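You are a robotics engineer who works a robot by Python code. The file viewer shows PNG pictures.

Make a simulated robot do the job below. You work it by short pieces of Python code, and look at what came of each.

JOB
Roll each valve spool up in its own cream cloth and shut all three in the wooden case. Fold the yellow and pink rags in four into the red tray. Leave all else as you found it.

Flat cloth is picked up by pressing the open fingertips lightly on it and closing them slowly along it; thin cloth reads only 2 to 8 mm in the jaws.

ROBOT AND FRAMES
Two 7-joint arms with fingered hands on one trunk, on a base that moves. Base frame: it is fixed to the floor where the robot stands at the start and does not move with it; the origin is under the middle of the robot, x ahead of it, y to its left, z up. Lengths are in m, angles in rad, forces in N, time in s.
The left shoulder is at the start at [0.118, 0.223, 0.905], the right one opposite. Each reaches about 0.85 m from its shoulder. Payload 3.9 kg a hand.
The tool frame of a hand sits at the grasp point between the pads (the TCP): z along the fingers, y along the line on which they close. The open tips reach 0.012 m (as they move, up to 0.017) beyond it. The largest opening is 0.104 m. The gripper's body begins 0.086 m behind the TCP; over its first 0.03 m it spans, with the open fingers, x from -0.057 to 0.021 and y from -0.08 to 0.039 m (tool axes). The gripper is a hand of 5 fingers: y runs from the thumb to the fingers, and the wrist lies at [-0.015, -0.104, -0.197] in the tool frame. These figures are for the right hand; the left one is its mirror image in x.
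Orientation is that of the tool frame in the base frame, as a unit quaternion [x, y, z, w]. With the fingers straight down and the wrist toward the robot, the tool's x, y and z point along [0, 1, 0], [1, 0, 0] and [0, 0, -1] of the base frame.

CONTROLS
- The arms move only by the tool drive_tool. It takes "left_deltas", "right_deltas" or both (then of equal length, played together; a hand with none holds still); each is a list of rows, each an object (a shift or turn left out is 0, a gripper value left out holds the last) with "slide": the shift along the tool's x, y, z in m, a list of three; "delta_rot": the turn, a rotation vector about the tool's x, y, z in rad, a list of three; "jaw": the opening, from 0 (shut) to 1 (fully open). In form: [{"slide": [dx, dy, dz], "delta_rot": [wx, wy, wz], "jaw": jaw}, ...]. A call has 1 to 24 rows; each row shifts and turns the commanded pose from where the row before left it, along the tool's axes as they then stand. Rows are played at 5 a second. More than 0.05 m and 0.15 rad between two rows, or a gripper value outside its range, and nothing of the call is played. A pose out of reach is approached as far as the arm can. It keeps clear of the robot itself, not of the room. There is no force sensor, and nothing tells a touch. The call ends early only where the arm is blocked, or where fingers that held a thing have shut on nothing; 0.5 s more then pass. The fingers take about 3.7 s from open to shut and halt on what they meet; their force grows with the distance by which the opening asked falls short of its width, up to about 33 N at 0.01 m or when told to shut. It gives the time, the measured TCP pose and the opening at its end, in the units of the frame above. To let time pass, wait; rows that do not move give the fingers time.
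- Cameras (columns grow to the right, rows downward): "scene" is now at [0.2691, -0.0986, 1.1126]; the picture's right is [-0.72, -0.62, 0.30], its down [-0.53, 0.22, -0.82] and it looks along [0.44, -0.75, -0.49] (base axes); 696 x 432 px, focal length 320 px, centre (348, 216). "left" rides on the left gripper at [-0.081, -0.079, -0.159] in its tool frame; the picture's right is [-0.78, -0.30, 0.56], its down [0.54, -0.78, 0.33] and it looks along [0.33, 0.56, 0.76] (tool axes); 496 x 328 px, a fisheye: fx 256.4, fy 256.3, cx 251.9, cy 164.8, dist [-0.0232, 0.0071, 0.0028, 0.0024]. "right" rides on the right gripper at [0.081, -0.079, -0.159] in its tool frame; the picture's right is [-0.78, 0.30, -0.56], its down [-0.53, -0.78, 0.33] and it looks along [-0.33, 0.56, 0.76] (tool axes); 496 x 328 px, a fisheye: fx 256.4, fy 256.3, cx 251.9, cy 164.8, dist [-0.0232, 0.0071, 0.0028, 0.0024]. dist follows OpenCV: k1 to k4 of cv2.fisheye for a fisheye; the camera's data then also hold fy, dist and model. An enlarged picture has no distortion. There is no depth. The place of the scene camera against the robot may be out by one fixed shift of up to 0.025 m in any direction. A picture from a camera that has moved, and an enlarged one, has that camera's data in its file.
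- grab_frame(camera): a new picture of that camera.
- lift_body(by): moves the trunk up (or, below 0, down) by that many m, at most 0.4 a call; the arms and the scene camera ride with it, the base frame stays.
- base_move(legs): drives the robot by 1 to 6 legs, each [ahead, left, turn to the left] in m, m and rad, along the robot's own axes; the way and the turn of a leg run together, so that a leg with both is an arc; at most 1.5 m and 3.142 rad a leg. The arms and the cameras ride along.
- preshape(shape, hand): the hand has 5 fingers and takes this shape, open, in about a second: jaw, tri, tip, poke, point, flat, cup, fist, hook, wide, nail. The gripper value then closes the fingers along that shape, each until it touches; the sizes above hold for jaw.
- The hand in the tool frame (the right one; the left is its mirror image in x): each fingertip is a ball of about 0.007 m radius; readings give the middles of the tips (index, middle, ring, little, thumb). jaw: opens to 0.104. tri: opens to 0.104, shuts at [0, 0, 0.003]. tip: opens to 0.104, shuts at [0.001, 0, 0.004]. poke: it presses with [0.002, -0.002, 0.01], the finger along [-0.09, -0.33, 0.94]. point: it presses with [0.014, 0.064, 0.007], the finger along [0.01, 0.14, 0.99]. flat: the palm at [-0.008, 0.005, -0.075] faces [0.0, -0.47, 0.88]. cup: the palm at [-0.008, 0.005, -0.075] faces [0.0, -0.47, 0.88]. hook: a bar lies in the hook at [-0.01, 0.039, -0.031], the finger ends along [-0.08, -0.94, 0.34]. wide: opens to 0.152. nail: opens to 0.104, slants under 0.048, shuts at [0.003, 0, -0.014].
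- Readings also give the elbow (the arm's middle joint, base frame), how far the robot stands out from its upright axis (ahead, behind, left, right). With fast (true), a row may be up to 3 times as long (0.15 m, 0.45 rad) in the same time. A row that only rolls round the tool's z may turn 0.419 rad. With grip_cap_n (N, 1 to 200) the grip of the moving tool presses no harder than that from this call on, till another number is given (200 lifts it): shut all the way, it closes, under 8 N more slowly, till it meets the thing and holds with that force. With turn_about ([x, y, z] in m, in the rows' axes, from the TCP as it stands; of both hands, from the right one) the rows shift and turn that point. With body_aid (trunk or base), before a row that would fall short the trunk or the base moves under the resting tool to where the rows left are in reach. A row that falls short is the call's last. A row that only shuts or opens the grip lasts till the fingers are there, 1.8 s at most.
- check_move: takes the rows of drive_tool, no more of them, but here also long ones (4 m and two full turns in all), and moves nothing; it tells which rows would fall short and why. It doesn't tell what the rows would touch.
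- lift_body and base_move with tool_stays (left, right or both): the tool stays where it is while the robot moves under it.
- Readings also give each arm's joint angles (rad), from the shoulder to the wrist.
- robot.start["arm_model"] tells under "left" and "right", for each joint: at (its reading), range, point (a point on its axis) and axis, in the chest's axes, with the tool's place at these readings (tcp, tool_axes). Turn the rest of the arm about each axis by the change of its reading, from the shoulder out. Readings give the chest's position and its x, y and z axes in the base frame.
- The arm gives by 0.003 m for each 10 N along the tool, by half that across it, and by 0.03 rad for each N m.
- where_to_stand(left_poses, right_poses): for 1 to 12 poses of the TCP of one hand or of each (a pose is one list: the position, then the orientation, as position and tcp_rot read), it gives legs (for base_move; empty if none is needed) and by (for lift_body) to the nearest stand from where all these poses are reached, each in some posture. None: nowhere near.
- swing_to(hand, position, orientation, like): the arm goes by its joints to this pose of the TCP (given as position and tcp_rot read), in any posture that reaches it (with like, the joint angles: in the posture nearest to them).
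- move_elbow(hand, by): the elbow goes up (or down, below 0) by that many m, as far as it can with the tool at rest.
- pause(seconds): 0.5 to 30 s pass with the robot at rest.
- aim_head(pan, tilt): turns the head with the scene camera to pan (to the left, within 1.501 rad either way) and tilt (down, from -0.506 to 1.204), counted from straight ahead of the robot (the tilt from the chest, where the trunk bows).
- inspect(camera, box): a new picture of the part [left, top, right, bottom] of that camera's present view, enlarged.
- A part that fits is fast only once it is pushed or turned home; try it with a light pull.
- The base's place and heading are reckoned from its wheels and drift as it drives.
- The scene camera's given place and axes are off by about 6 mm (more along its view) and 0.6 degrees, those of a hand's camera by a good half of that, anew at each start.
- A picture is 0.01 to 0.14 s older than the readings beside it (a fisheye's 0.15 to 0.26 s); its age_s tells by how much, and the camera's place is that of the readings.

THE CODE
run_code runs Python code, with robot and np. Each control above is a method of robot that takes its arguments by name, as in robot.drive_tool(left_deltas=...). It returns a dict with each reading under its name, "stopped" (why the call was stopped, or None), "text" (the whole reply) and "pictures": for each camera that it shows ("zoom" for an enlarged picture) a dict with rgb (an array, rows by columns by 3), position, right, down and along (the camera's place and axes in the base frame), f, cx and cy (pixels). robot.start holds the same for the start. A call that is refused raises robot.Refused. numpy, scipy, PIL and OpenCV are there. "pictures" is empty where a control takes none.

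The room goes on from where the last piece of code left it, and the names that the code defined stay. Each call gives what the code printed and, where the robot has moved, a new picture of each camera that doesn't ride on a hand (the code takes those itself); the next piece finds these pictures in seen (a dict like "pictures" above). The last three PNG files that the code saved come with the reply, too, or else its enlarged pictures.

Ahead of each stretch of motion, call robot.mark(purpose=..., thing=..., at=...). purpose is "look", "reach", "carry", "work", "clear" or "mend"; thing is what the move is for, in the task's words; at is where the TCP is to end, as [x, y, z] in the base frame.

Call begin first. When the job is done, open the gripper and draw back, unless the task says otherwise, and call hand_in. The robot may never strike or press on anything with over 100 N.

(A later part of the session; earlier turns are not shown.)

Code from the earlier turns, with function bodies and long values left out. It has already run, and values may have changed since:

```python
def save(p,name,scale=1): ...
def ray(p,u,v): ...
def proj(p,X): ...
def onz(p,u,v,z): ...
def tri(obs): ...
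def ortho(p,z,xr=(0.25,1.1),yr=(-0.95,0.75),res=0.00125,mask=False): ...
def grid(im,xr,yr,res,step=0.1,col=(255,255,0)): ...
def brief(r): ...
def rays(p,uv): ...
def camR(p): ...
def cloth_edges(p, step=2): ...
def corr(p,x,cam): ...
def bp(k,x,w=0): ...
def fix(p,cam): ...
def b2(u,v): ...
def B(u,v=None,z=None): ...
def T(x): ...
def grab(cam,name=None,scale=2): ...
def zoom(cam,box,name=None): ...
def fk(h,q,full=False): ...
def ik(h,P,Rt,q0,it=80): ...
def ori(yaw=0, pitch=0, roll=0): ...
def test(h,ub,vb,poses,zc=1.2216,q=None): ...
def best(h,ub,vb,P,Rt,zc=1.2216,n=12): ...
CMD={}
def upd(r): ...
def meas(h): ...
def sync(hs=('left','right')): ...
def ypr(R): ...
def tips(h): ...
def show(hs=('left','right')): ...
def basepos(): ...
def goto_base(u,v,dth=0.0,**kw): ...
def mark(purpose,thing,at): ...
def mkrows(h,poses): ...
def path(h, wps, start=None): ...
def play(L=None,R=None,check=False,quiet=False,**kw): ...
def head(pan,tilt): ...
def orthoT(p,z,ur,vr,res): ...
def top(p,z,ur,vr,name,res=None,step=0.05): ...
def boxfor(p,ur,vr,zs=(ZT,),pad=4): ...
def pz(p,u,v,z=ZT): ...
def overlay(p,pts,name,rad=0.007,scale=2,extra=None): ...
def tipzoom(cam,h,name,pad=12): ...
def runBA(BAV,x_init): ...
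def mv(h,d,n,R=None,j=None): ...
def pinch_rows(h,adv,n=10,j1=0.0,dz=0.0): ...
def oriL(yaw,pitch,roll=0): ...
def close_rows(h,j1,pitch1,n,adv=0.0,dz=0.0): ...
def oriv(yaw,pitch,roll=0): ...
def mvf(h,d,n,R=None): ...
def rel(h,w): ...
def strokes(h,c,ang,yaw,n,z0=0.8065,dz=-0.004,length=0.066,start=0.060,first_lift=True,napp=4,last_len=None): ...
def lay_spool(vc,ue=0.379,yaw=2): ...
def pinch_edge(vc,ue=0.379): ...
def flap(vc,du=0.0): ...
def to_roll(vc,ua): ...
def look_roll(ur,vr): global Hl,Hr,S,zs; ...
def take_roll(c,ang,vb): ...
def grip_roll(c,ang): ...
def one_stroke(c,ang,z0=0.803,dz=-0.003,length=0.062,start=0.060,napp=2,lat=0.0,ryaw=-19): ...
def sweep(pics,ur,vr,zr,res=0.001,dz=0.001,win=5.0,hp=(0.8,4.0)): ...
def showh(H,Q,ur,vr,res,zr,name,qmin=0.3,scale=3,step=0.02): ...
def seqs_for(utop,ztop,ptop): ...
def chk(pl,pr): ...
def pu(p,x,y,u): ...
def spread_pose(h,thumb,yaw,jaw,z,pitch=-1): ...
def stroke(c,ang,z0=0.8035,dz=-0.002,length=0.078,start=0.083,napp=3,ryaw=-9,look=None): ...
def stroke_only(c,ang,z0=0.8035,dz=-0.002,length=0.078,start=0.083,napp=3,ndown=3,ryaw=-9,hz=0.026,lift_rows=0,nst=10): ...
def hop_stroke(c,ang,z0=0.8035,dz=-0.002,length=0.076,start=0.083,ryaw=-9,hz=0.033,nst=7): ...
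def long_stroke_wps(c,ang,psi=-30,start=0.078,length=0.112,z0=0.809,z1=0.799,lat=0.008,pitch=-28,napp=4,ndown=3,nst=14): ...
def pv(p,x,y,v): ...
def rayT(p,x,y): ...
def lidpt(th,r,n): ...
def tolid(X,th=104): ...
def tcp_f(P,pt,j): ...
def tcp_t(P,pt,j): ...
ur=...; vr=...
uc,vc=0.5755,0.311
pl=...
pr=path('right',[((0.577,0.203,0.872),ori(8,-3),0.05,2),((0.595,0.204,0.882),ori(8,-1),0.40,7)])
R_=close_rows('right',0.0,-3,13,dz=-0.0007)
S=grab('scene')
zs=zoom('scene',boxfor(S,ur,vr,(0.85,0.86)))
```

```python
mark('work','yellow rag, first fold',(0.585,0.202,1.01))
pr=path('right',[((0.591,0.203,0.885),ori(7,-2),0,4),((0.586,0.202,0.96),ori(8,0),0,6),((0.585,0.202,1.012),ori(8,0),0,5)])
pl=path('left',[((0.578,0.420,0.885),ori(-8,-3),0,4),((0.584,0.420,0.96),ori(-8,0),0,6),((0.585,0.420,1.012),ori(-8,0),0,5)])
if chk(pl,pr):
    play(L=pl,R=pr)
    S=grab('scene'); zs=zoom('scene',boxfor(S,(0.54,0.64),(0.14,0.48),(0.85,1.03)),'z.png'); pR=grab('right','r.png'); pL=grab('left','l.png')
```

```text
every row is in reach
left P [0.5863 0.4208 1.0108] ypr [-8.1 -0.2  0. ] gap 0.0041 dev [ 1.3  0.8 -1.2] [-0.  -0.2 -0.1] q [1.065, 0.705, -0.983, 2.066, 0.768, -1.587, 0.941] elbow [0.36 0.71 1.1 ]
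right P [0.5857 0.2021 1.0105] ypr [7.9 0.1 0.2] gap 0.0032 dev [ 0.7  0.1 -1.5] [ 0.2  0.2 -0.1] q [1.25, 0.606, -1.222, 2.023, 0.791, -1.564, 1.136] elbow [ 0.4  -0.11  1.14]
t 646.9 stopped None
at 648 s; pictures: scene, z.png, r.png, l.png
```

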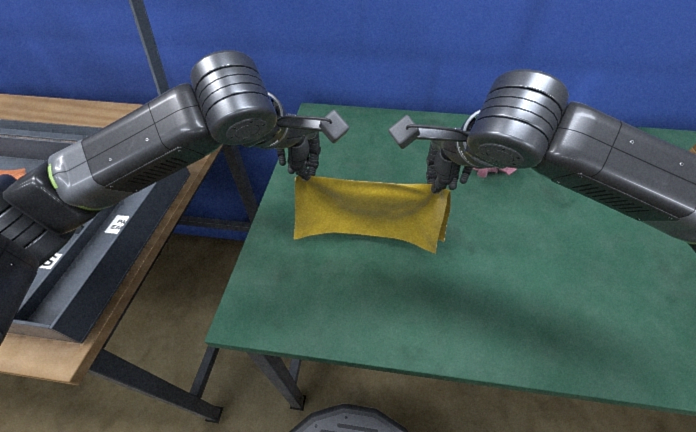

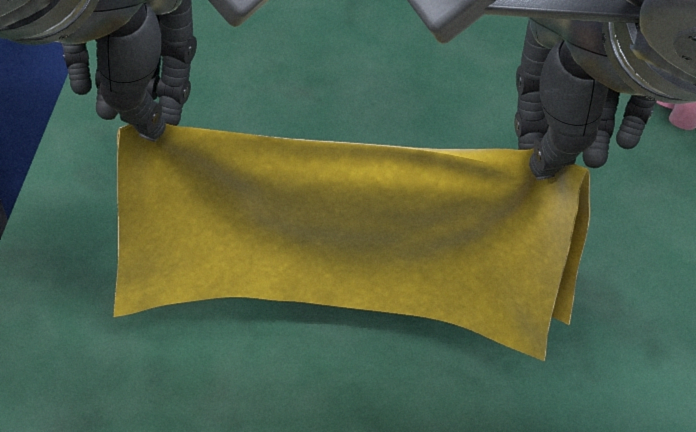

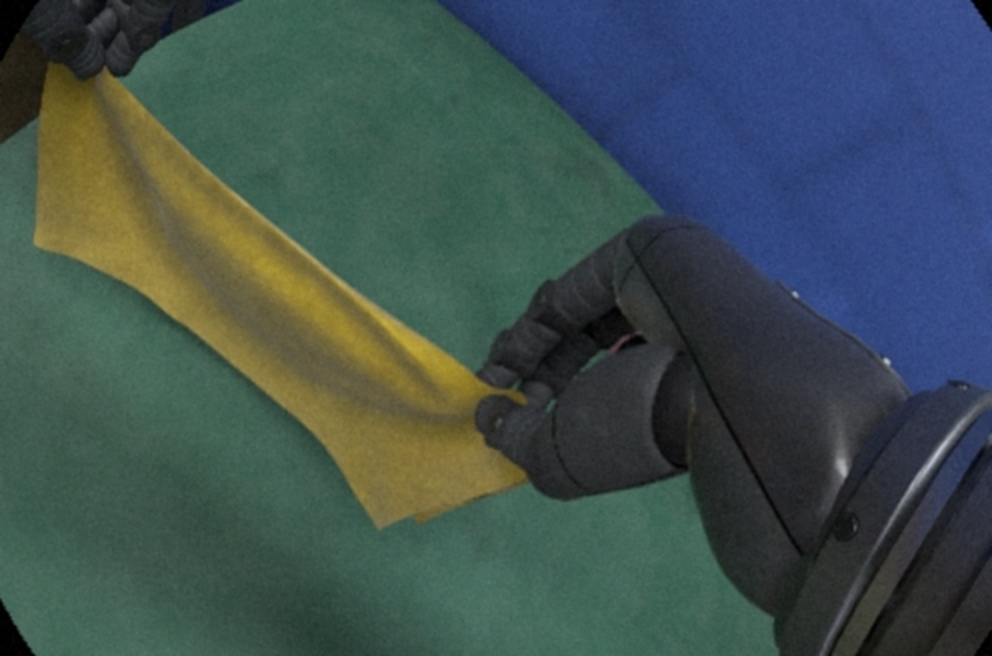

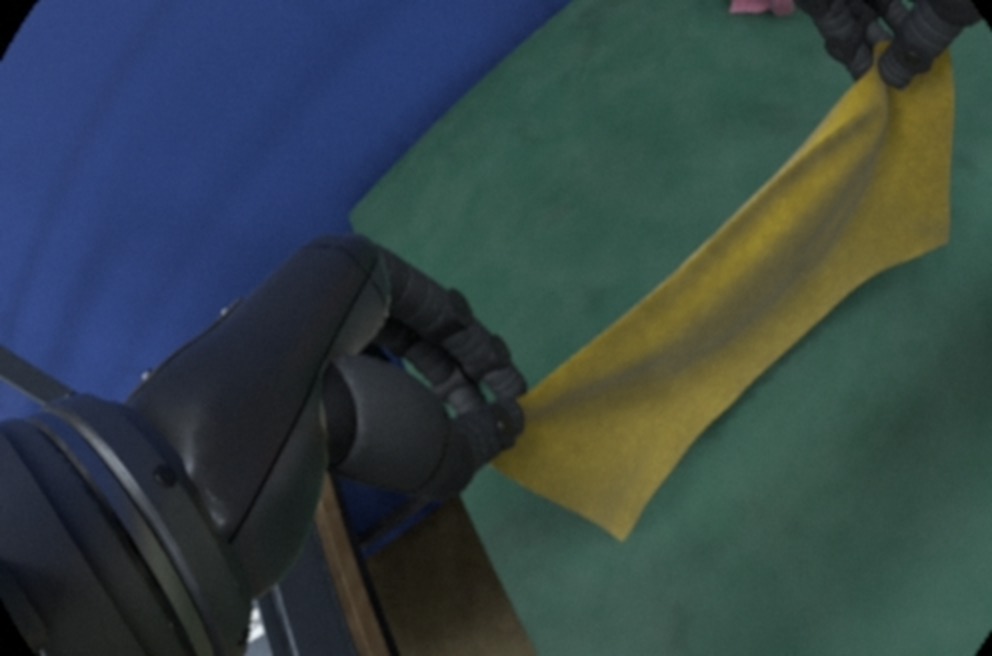

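```python
for nm,obs in [('near L',[(zs,114,317),(pR,37/2,244/2),(pL,624/2,541/2)]),('near R',[(zs,545,360),(pR,380/2,528/2),(pL,947/2,242/2)]),('far R',[(zs,570,324),(pR,417/2,521/2)]),('mid',[(zs,330,306),(pR,215/2,346/2),(pL,775/2,362/2)])]:
    X,e=tri(obs); print(nm,np.round(T(X),3),e)
```

```text
near L [0.548 0.45  0.874] [0.0003, 0.0017, 0.0019]
near R [0.556 0.176 0.87 ] [0.0013, 0.0018, 0.0017]
far R [0.569 0.165 0.893] [0.0017, 0.0017]
mid [0.58  0.315 0.872] [0.0029, 0.005, 0.0025]
at 648 s; pictures: none, as the robot has not moved
```

```python
mark('work','yellow rag, laid down folded in half',(0.645,0.202,0.867))
W=[((0.53,1.014),2,4),((0.495,1.008),4,3),((0.52,0.982),8,3),((0.572,0.94),15,4),((0.622,0.893),24,4),((0.645,0.868),30,4)]
pr=path('right',[((u,0.202,z),oriv(9,pt),0,n) for (u,z),pt,n in W]); pl=path('left',[((u,0.420,z),oriv(-9,pt),0,n) for (u,z),pt,n in W])
if chk(pl,pr):
    play(L=pl,R=pr)
    S=grab('scene'); ur=(0.44,0.70);vr=(0.13,0.49); zs=zoom('scene',boxfor(S,ur,vr,(0.85,0.88)),'z.png'); top(zs,0.855,ur,vr,'o.png',step=0.02); pR=grab('right','r.png')
```

```text
every row is in reach
left P [0.6468 0.4206 0.8673] ypr [-10.3  29.8  -5.1] gap 0.0041 dev [ 1.8  0.6 -0.7] [0.1 0.2 0.1] q [1.068, 0.398, -1.058, 1.183, 1.03, -1.494, 0.508] elbow [0.4  0.62 1.08]
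right P [0.6454 0.2025 0.8672] ypr [10.1 29.5  5.1] gap 0.0017 dev [ 0.4  0.5 -0.8] [-0.1 -0.1 -0.2] q [1.155, 0.323, -1.232, 1.154, 1.112, -1.424, 0.637] elbow [ 0.42 -0.02  1.1 ]
t 652.7 stopped None
at 653 s; pictures: scene, z.png, o.png, r.png
```

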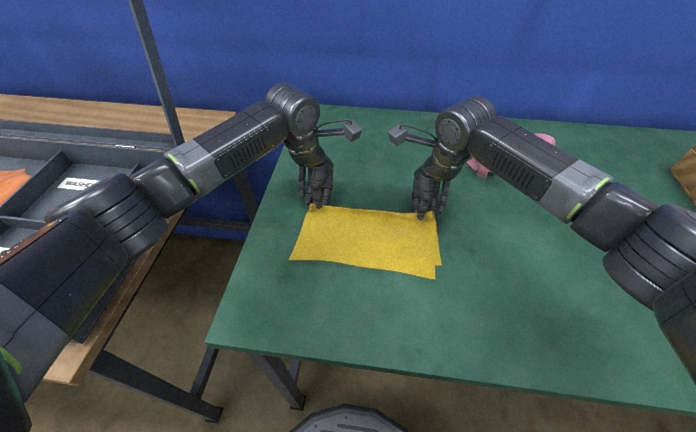

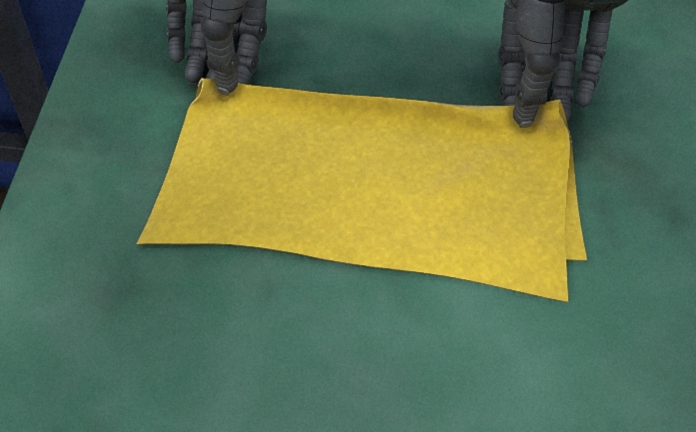

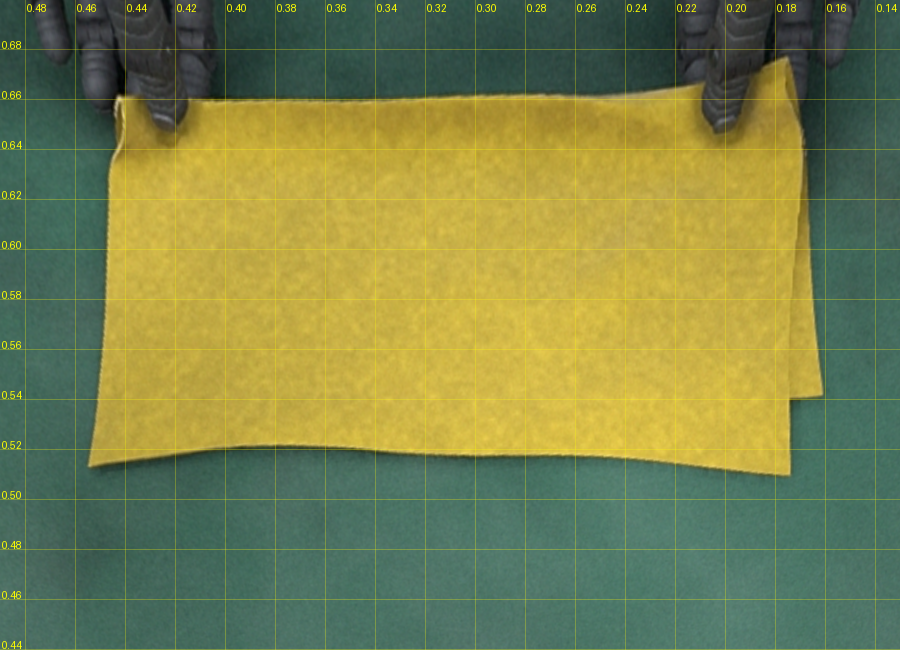

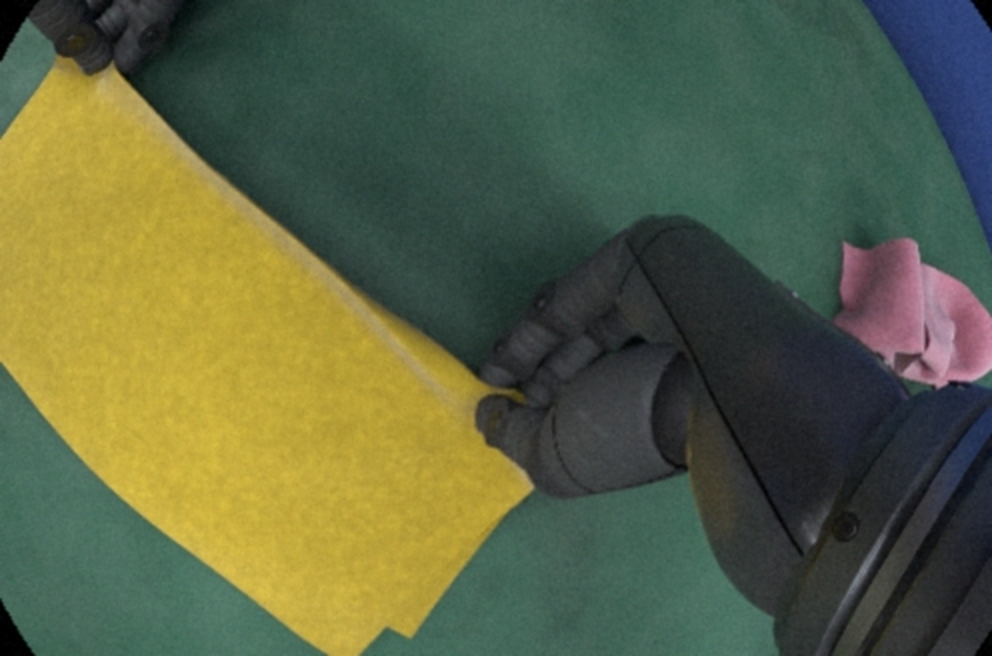

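```python
def two_pt(h,thumb,fing,z,fx,pitch=-1,roll=0):
    # pose that puts the thumb tip at 'thumb' and the finger with tool-x fx at 'fing'
    thumb=np.array(thumb,float); d=np.array(fing,float)-thumb; Ld=np.linalg.norm(d); sp=np.sqrt(Ld**2-fx**2)
    yaw=np.degrees(np.arctan2(d[1],d[0])-np.arcsin(fx/Ld)); j=(sp-0.015)/0.104
    e=np.array([np.cos(np.radians(yaw)),np.sin(np.radians(yaw))])
    return (np.r_[thumb+(0.008+0.052*j)*e,z],ori(yaw,pitch,roll),j)
a=two_pt('right',(0.551,0.166),(0.519,0.236),0.878,-0.011); print(a[0],ypr(a[1]),a[2])
b=two_pt('right',(0.522,0.167),(0.519,0.236),0.86,-0.011); print(b[0],ypr(b[1]),b[2])
mark('mend','yellow rag, lower corner drawn even',(a[0][0],a[0][1],0.86))
pr=path('right',[((0.651,0.202,0.873),oriv(9,28),0.24,5),((0.652,0.20,0.905),oriv(14,20),0.36,3),((0.59,0.19,0.915),ori(70,3),0.55,8),((a[0][0]+0.003,a[0][1],0.895),ori(ypr(a[1])[0]-5,-1),a[2],7),(a[0],a[1],a[2],3)])
pr2=path('right',[(a[0]-[0,0,0.018],a[1],a[2],3),(*b,6)],start=pr[-1])
r=play(R=pr+pr2,check=True)
```

```text
[0.5301 0.1984 0.878 ] [122.7839  -1.       0.    ] 0.5882444661282162
[0.515  0.2009 0.86  ] [101.6541  -1.      -0.    ] 0.5113805359127224
right rows 35 max step 0.014 rot 0.153
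every row is in reach
right fingertips at the last pose, as now bent (base frame): [[0.473, 0.279, 0.856], [0.491, 0.281, 0.857], [0.508, 0.284, 0.86], [0.52, 0.29, 0.872], [0.482, 0.27, 0.859]]
at 653 s; pictures: scene
```

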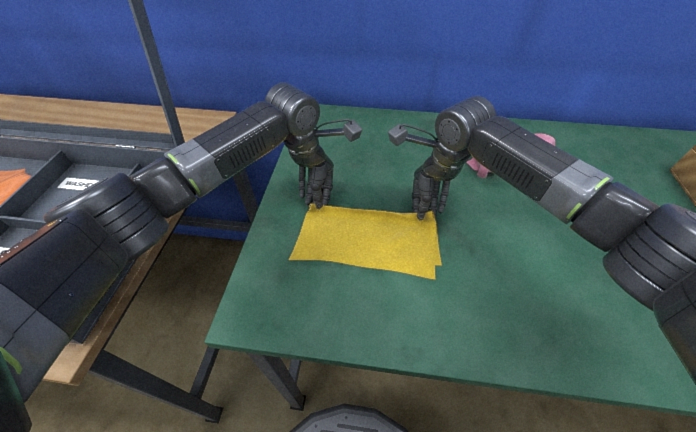

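```python
pr=path('right',[((0.651,0.202,0.873),oriv(9,28),0.24,5),((0.652,0.20,0.905),oriv(14,20),0.36,3),((0.59,0.19,0.915),ori(70,3),0.55,9),((a[0][0]+0.003,a[0][1],0.892),ori(ypr(a[1])[0]-5,-1),a[2],8),(a[0]-[0,0,0.006],a[1],a[2],3)])
play(R=pr); print(np.round(tips('right'),4))
S=grab('scene'); pR=grab('right','r.png'); ur=(0.48,0.68);vr=(0.12,0.30)
top(pR,0.854,ur,vr,'o.png',step=0.01); zs=zoom('scene',boxfor(S,ur,vr,(0.85,0.88))); top(zs,0.854,ur,vr,'o2.png',step=0.01)
```

```text
right P [0.531  0.1988 0.8709] ypr [122.5  -1.1   0.3] gap 0.0609 dev [ 0.9  0.4 -1.1] [-0.1  0.3 -0.3] q [1.049, 0.555, -1.232, 1.461, 1.772, -1.398, -1.365] elbow [ 0.38 -0.1   1.08]
t 659.3 stopped None
[[0.5061 0.2266 0.8677]
 [0.52   0.2367 0.8669]
 [0.5343 0.2462 0.8715]
 [0.5452 0.2554 0.8841]
 [0.551  0.1674 0.8667]]
at 659 s; pictures: scene, r.png, o.png, o2.png
```

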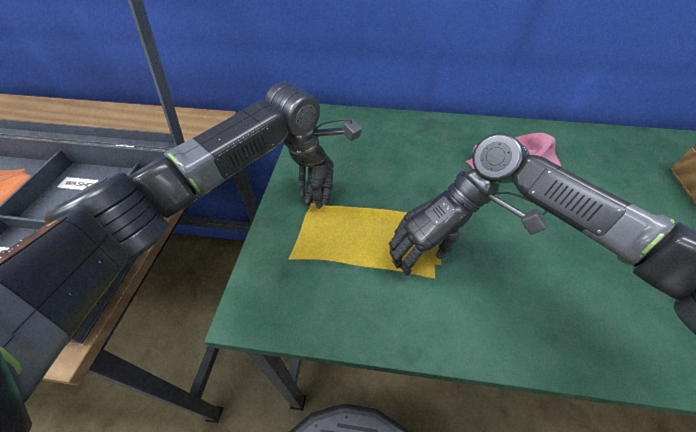

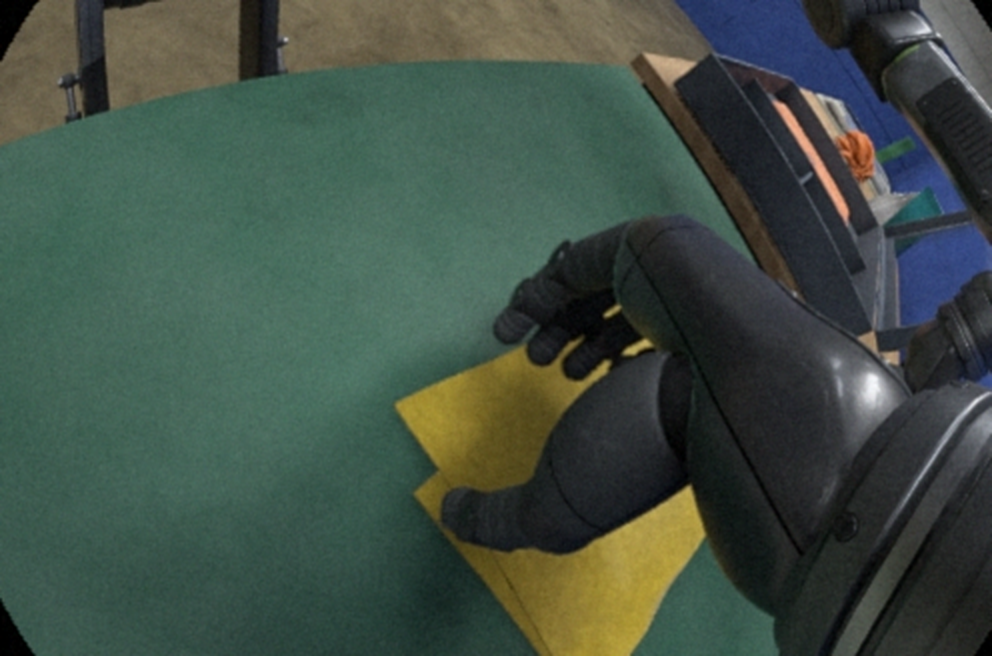

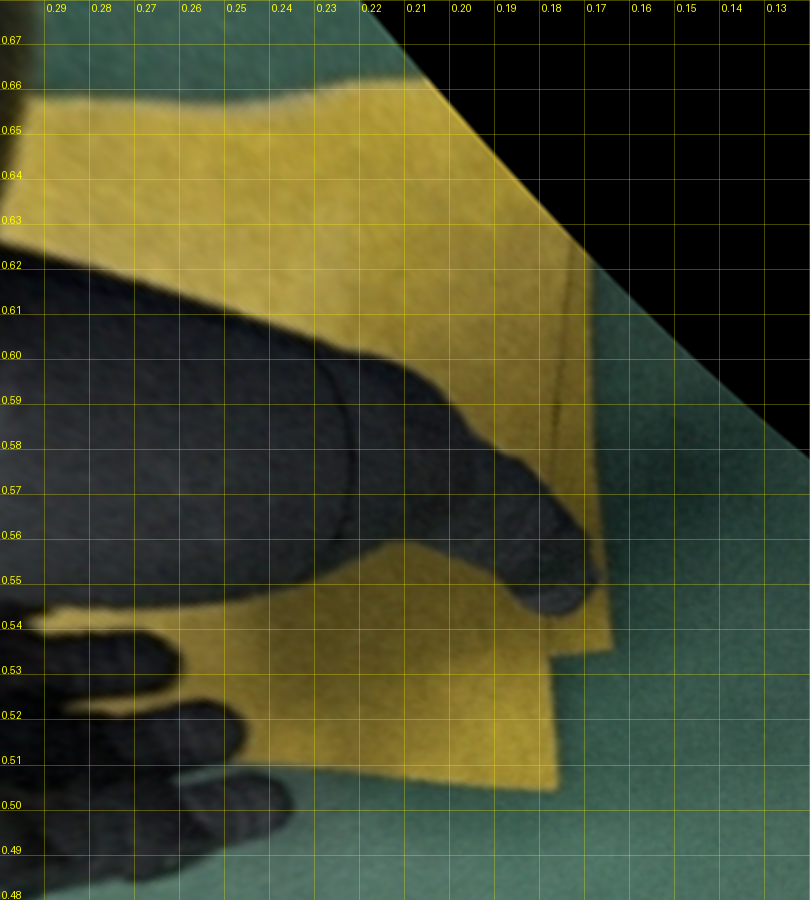

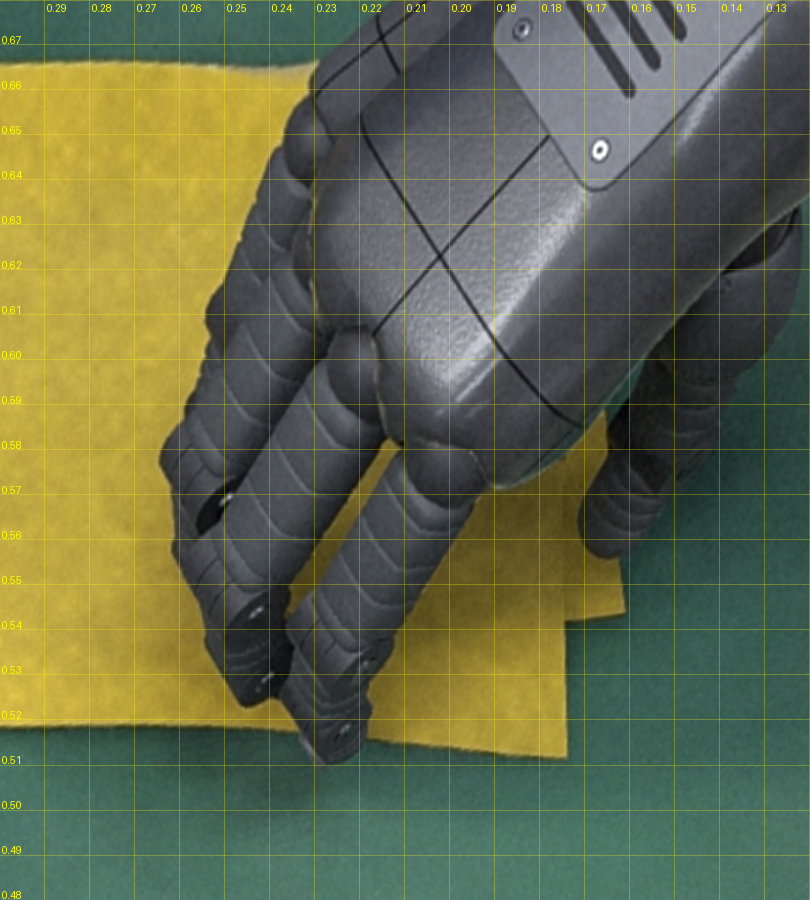

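```python
F=(0.5175,0.2365)
a=two_pt('right',(0.548,0.1660),F,0.8603,-0.011)
pr=path('right',[(*a,3)])
n=8
pr+=[two_pt('right',(0.548-0.029*i/n,0.1660+0.002*i/n),F,0.8603,-0.011) for i in range(1,n+1)]
play(R=pr); print(np.round(tips('right'),4))
S=grab('scene'); pR=grab('right','r.png'); ur=(0.48,0.68);vr=(0.12,0.30)
top(pR,0.854,ur,vr,'o.png',step=0.01)
```

```text
right P [0.5148 0.2027 0.8624] ypr [100.8  -0.7  -0.2] gap 0.0545 dev [2.  0.9 2.1] [-0.3 -0.3  0.3] q [0.953, 0.682, -1.211, 1.693, 1.609, -1.138, -0.951] elbow [ 0.35 -0.13  1.07]
t 661.8 stopped None
[[0.5026 0.2344 0.8582]
 [0.5193 0.2366 0.8588]
 [0.5363 0.2414 0.8627]
 [0.5498 0.2458 0.8748]
 [0.5227 0.1651 0.8585]]
at 662 s; pictures: scene, r.png, o.png
```

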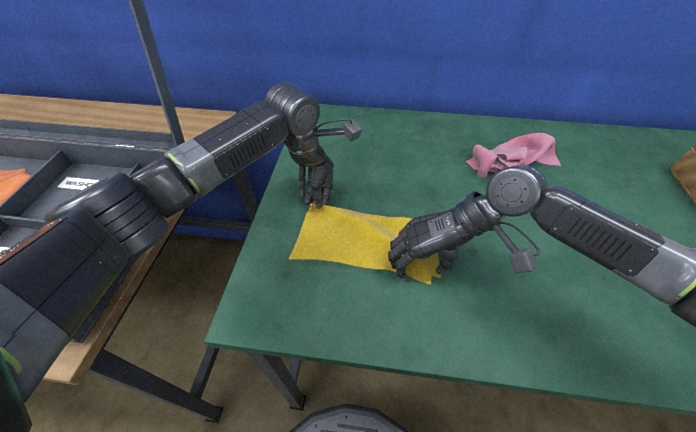

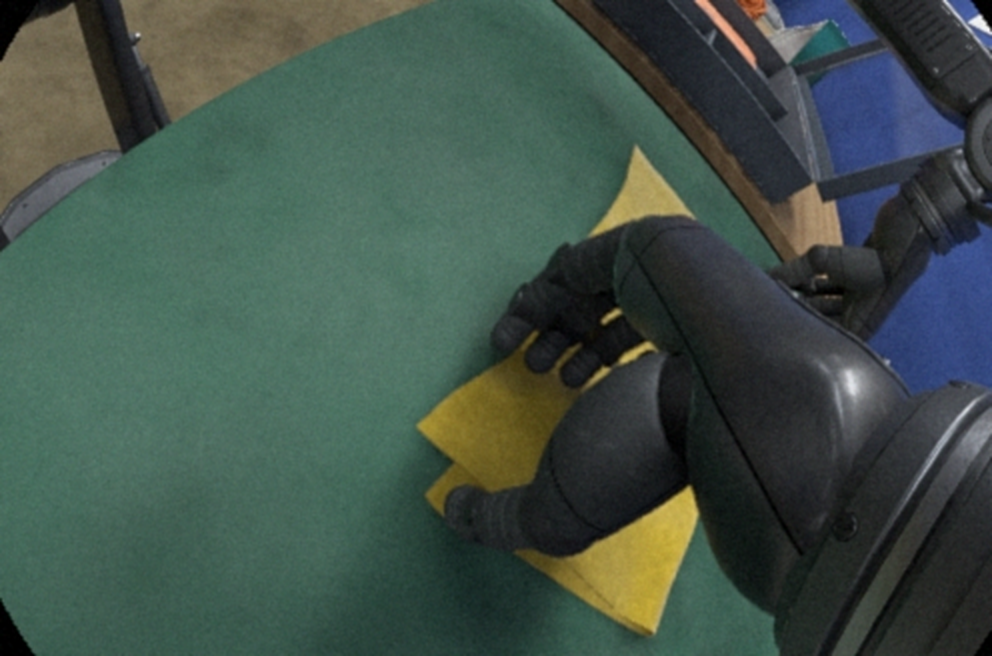

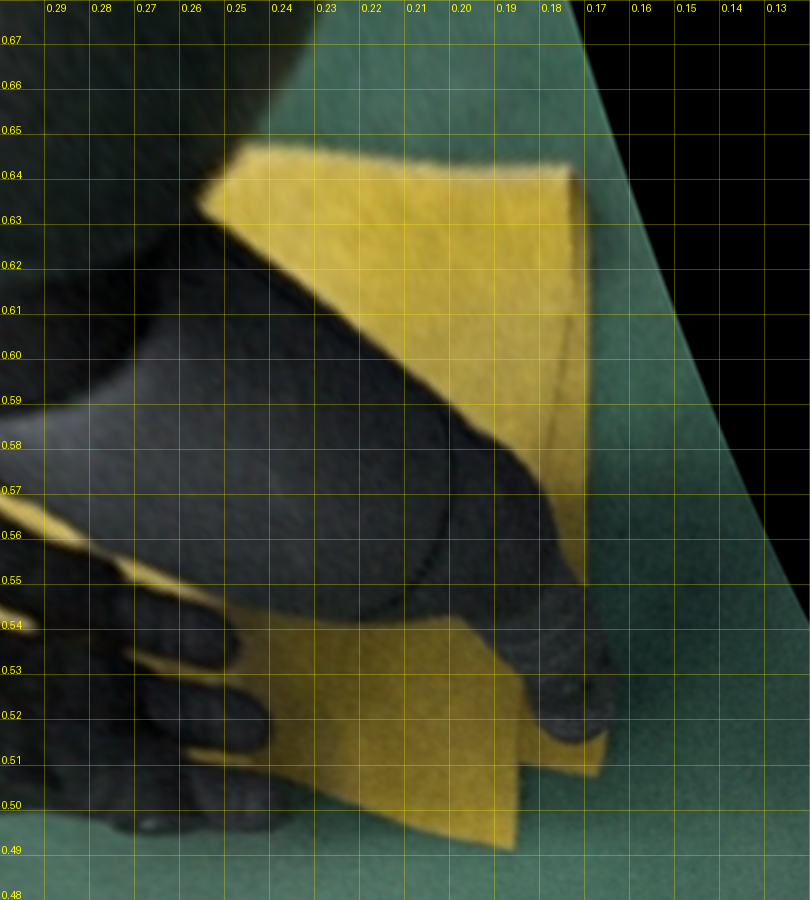

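```python
mark('clear','yellow rag',(0.55,0.22,0.91))
P=CMD['right'][0]
pr=path('right',[(P+[0,0,0.02],None,None,3),((0.55,0.22,0.91),ori(92,-1),0.45,8)])
pl=path('left',[((0.651,0.420,0.873),oriv(-9,28),0.24,5),((0.652,0.425,0.91),oriv(-11,18),0.36,3),((0.56,0.55,0.96),ori(-15,0),0.44,8)])
if chk(pl,pr):
    play(L=pl,R=pr)
    S=grab('scene'); ur=(0.46,0.70);vr=(0.13,0.49); zs=zoom('scene',boxfor(S,ur,vr,(0.85,0.88)),'z.png'); top(zs,0.855,ur,vr,'o.png',step=0.02); pR=grab('right','r.png')
```

```text
every row is in reach
left P [0.5611 0.5512 0.959 ] ypr [-15.    0.2  -0.1] gap 0.0447 dev [ 1.1  1.2 -1. ] [-0.   0.3 -0. ] q [0.815, 1.15, -0.881, 2.094, 0.949, -1.143, 0.616] elbow [0.24 0.8  1.13]
right P [0.5509 0.2207 0.9091] ypr [92.  -1.1  0.3] gap 0.0467 dev [ 0.9  0.7 -0.9] [0.  0.3 0. ] q [1.052, 0.635, -1.189, 1.658, 1.595, -1.143, -0.756] elbow [ 0.37 -0.12  1.09]
t 665.9 stopped None
at 666 s; pictures: scene, z.png, o.png, r.png
```

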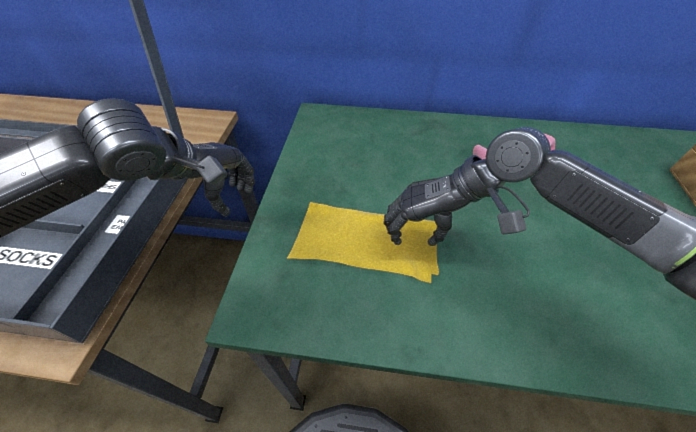

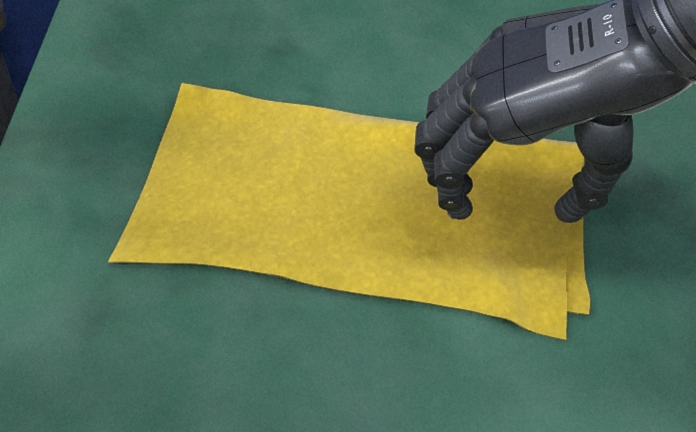

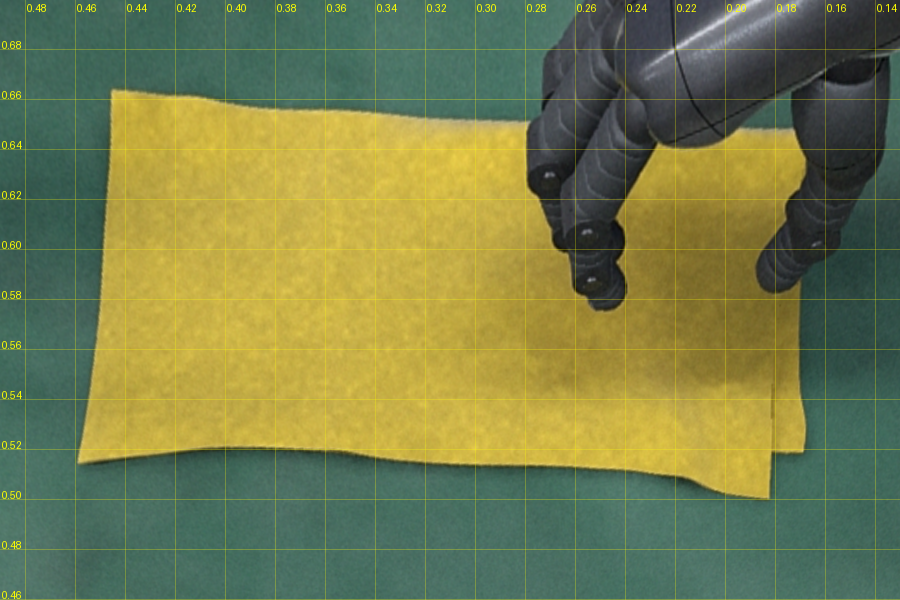

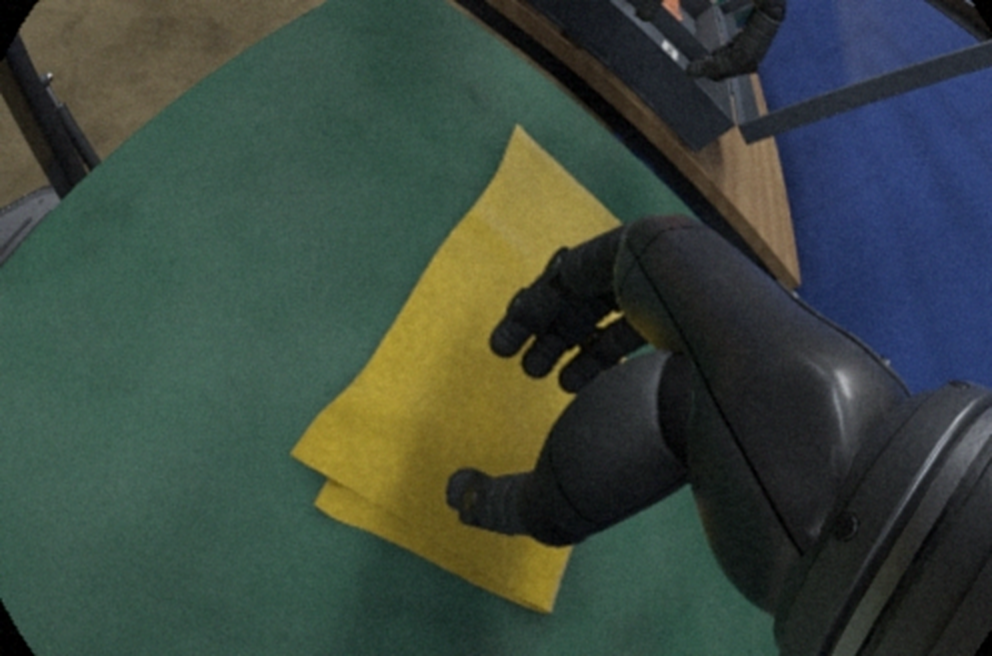

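```python
c=(0.583,0.311)
mark('reach','yellow rag, middle of the doubled strip',(c[0],c[1],0.859))
pr=path('right',[((c[0],c[1],0.885),ori(87,-1.5),0.52,6),((c[0],c[1],0.8590),ori(87,-1.5),0.52,4)])
play(R=pr); print(np.round(tips('right'),4))
mark('work','yellow rag, second fold',(c[0],c[1],1.02))
R_=close_rows('right',0.0,-3.5,16,dz=-0.0007)
play(R=R_[:7],grip_cap_n=20); print(np.round(tips('right'),4))
S=grab('scene'); zs=zoom('scene',boxfor(S,ur,vr,(0.85,0.88))); top(zs,0.855,ur,vr,'o.png',step=0.02); pR=grab('right','r.png')
```

```text
right P [0.5844 0.313  0.8636] ypr [87.1 -1.6  0.2] gap 0.0542 dev [1.4 2.  4.6] [0.1 0.2 0.1] q [1.044, 0.356, -1.257, 1.389, 1.463, -1.023, -0.681] elbow [ 0.41 -0.04  1.07]
t 668.0 stopped None
[[0.5794 0.3476 0.8608]
 [0.5972 0.3465 0.8604]
 [0.6143 0.3455 0.8645]
 [0.6286 0.3467 0.8767]
 [0.5824 0.2771 0.8594]]
right P [0.5841 0.3133 0.8613] ypr [87.1 -2.4  0.2] gap 0.0217 dev [1.1 2.3 2.6] [0.1 0.2 0.1] q [1.033, 0.361, -1.25, 1.389, 1.47, -1.011, -0.695] elbow [ 0.4  -0.04  1.06]
t 669.9 stopped None
[[0.5791 0.3275 0.8588]
 [0.5961 0.3296 0.8589]
 [0.6128 0.3243 0.8606]
 [0.6267 0.3252 0.874 ]
 [0.5832 0.3021 0.8597]]
at 670 s; pictures: scene, o.png, r.png
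```

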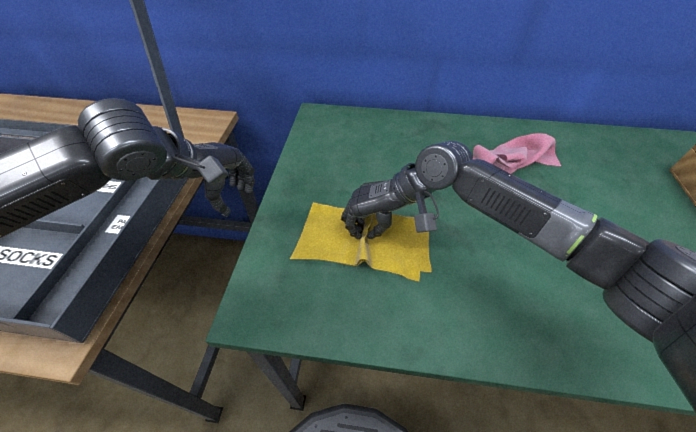

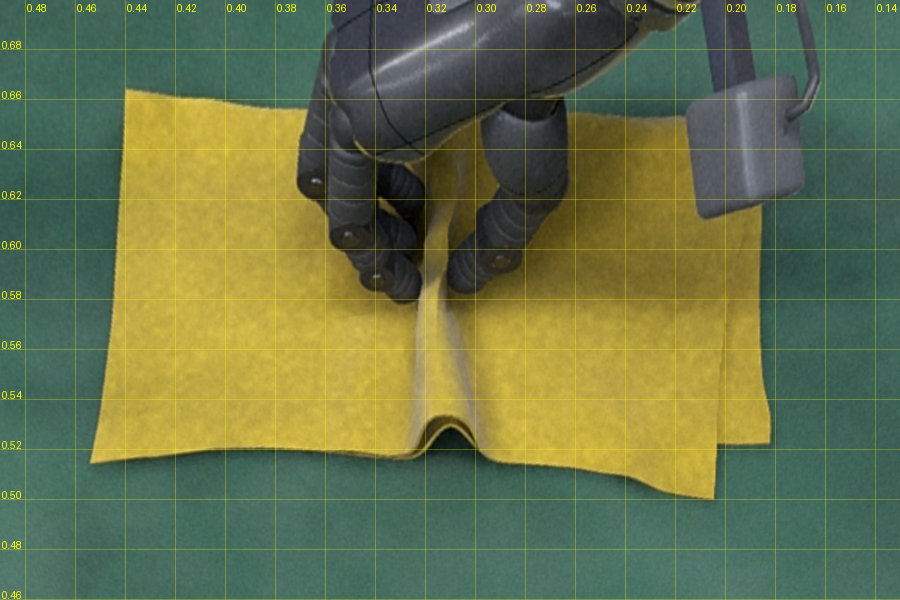

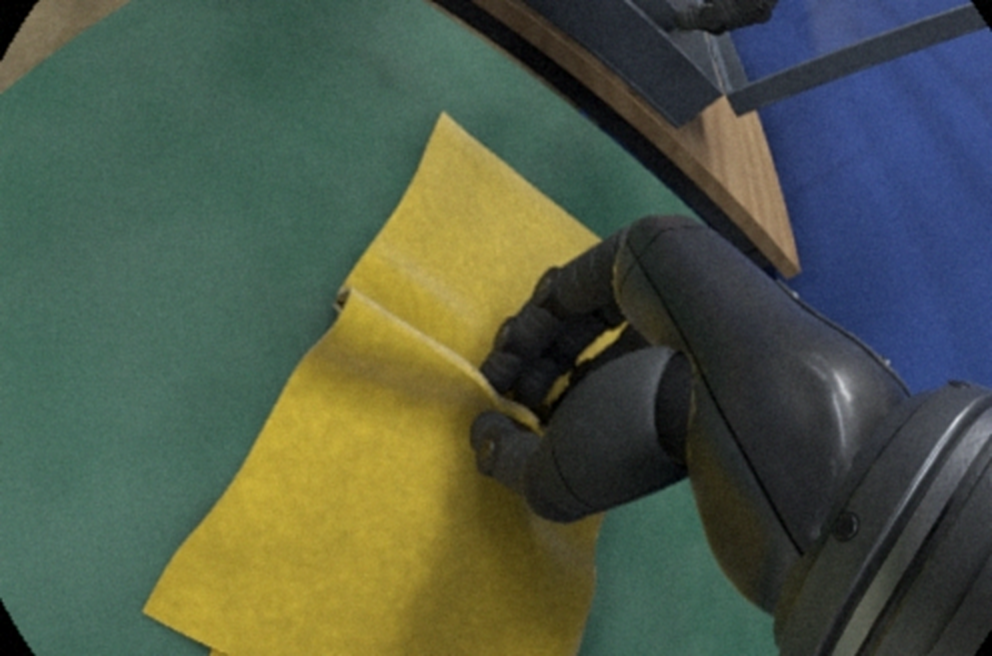

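```python
R_=close_rows('right',0.0,-1.5,7,dz=-0.0004)
play(R=R_+R_[-1:]*2,grip_cap_n=20); print(np.round(tips('right'),4))
S=grab('scene'); zs=zoom('scene',boxfor(S,ur,vr,(0.85,0.88))); top(zs,0.855,ur,vr,'o.png',step=0.02)
pr=path('right',[((0.583,0.311,0.885),ori(87,-1),0,4),((0.583,0.311,0.96),ori(87,0),0,6),((0.58,0.311,1.02),ori(87,0),0,5)])
play(R=pr)
S=grab('scene'); zs=zoom('scene',boxfor(S,(0.50,0.68),(0.22,0.40),(0.85,1.05)),'z.png'); pR=grab('right','r.png'); pL=grab('left')
```

```text
right P [0.5847 0.3127 0.8619] ypr [87.  -1.8 -0.1] gap 0.0075 dev [1.7 1.7 3.6] [ 0.3 -0.1 -0. ] q [1.038, 0.36, -1.255, 1.393, 1.457, -1.016, -0.681] elbow [ 0.4  -0.04  1.06]
t 672.3 stopped None
[[0.5792 0.3243 0.8581]
 [0.5952 0.3205 0.8585]
 [0.6135 0.3184 0.8615]
 [0.6279 0.319  0.8742]
 [0.5819 0.3089 0.8616]]
right P [0.5807 0.311  1.0193] ypr [87.  -0.5 -0.1] gap 0.002 dev [ 0.7 -0.  -0.7] [ 0.4 -0.2 -0. ] q [1.288, 0.384, -1.161, 1.552, 1.557, -1.257, -0.452] elbow [ 0.43 -0.04  1.14]
t 676.4 stopped None
at 677 s; pictures: scene, o.png, z.png, r.png
```

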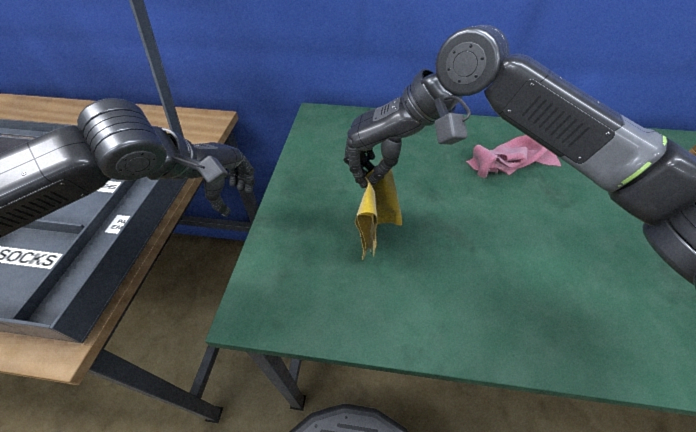

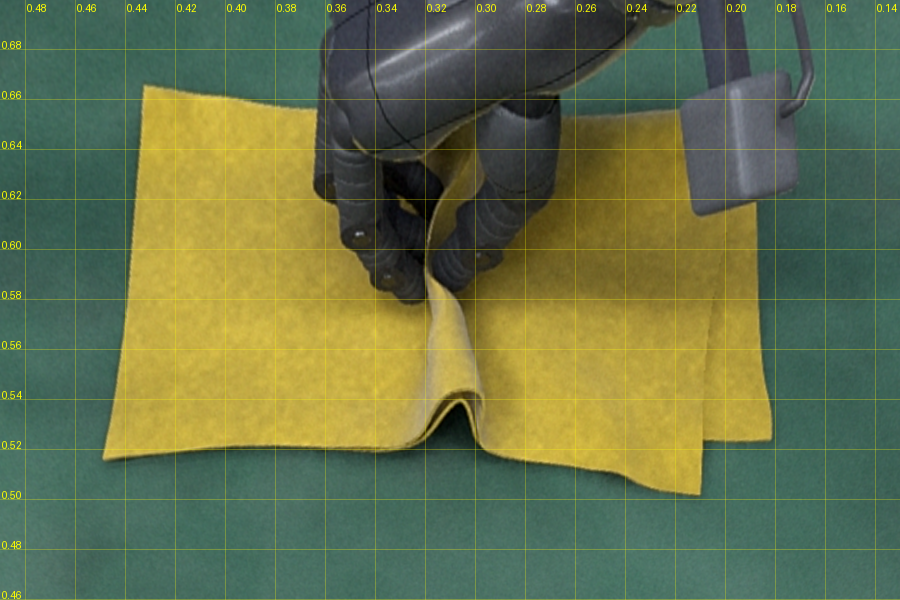

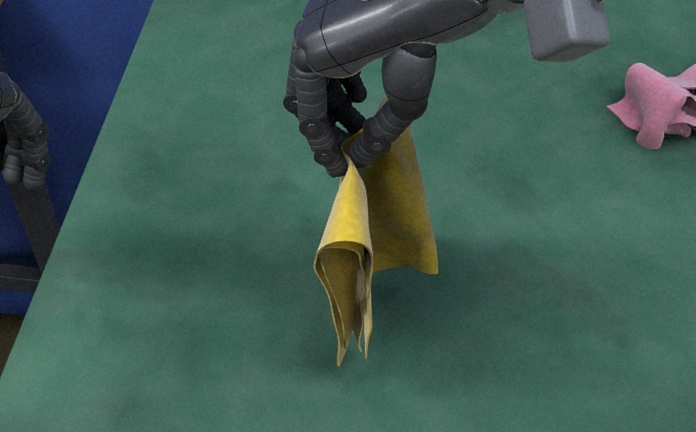

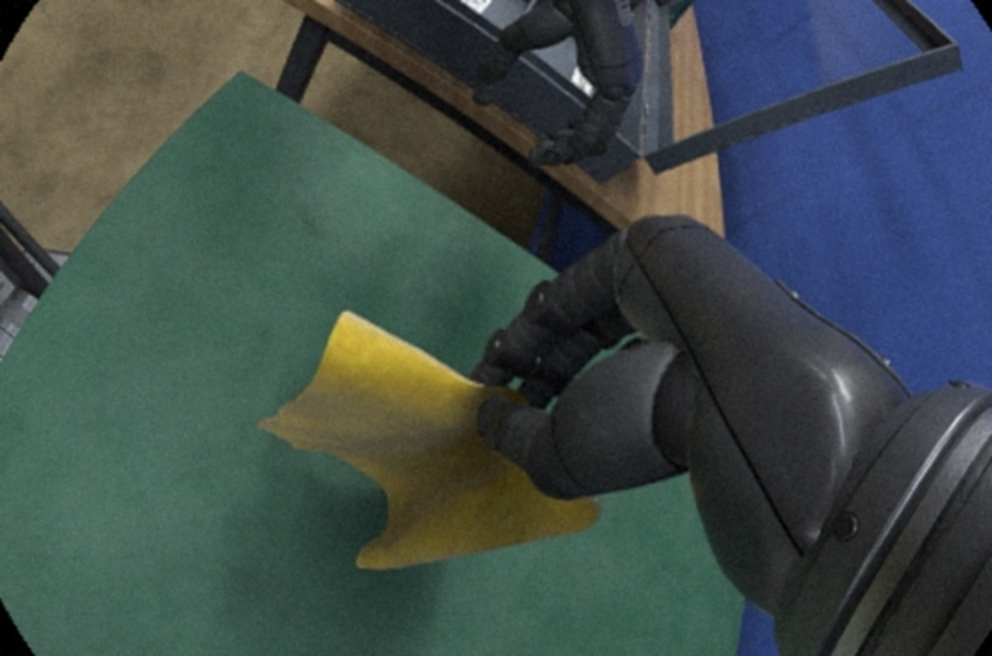

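```python
mark('carry','yellow rag into the red tray',(0.47,-0.585,0.875))
pr=path('right',[((0.53,0.17,1.06),ori(88,0),0,6),((0.485,0.02,1.07),ori(90,0),0,6)])
pl=path('left',[((0.52,0.58,0.99),ori(-15,-2),0.44,12)])
if chk(pl,pr):
    play(L=pl,R=pr)
    goto_base(0.105,-0.42); head(-0.35,0.98); show(['right'])
    S=grab('scene','s.png'); pR=grab('right','r.png')
    zs=zoom('scene',boxfor(S,(0.34,0.62),(-0.80,-0.50),(0.85,0.89))); top(zs,0.889,(0.33,0.62),(-0.80,-0.50),'o.png',step=0.02)
```

```text
every row is in reach
left P [0.5221 0.5805 0.9893] ypr [-15.   -1.9   0. ] gap 0.0449 dev [ 2.1  0.5 -0.7] [ 0.1  0.1 -0. ] q [0.766, 1.375, -0.824, 2.231, 1.045, -1.035, 0.627] elbow [0.19 0.83 1.18]
right P [0.486  0.0202 1.069 ] ypr [90.1  0.1 -0.1] gap 0.002 dev [ 1.   0.2 -1. ] [-0.1 -0.1  0.1] q [1.145, 1.208, -0.887, 1.904, 2.018, -1.468, -0.88] elbow [ 0.26 -0.24  1.18]
t 681.2 stopped None
base (array([ 0.1113, -0.4223]), 0.013000000000000012) None
right P [ 0.4826 -0.679   1.0691] ypr [90.8  0.1 -0.1] gap 0.002 dev [-0.1 -1.7 -0.4] [ 0.1 -0.  -0.1] q [1.145, 1.208, -0.887, 1.906, 2.018, -1.468, -0.88] elbow [ 0.26 -0.94  1.18]
t 686.9 stopped None
at 688 s; pictures: scene, s.png, r.png, o.png
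```

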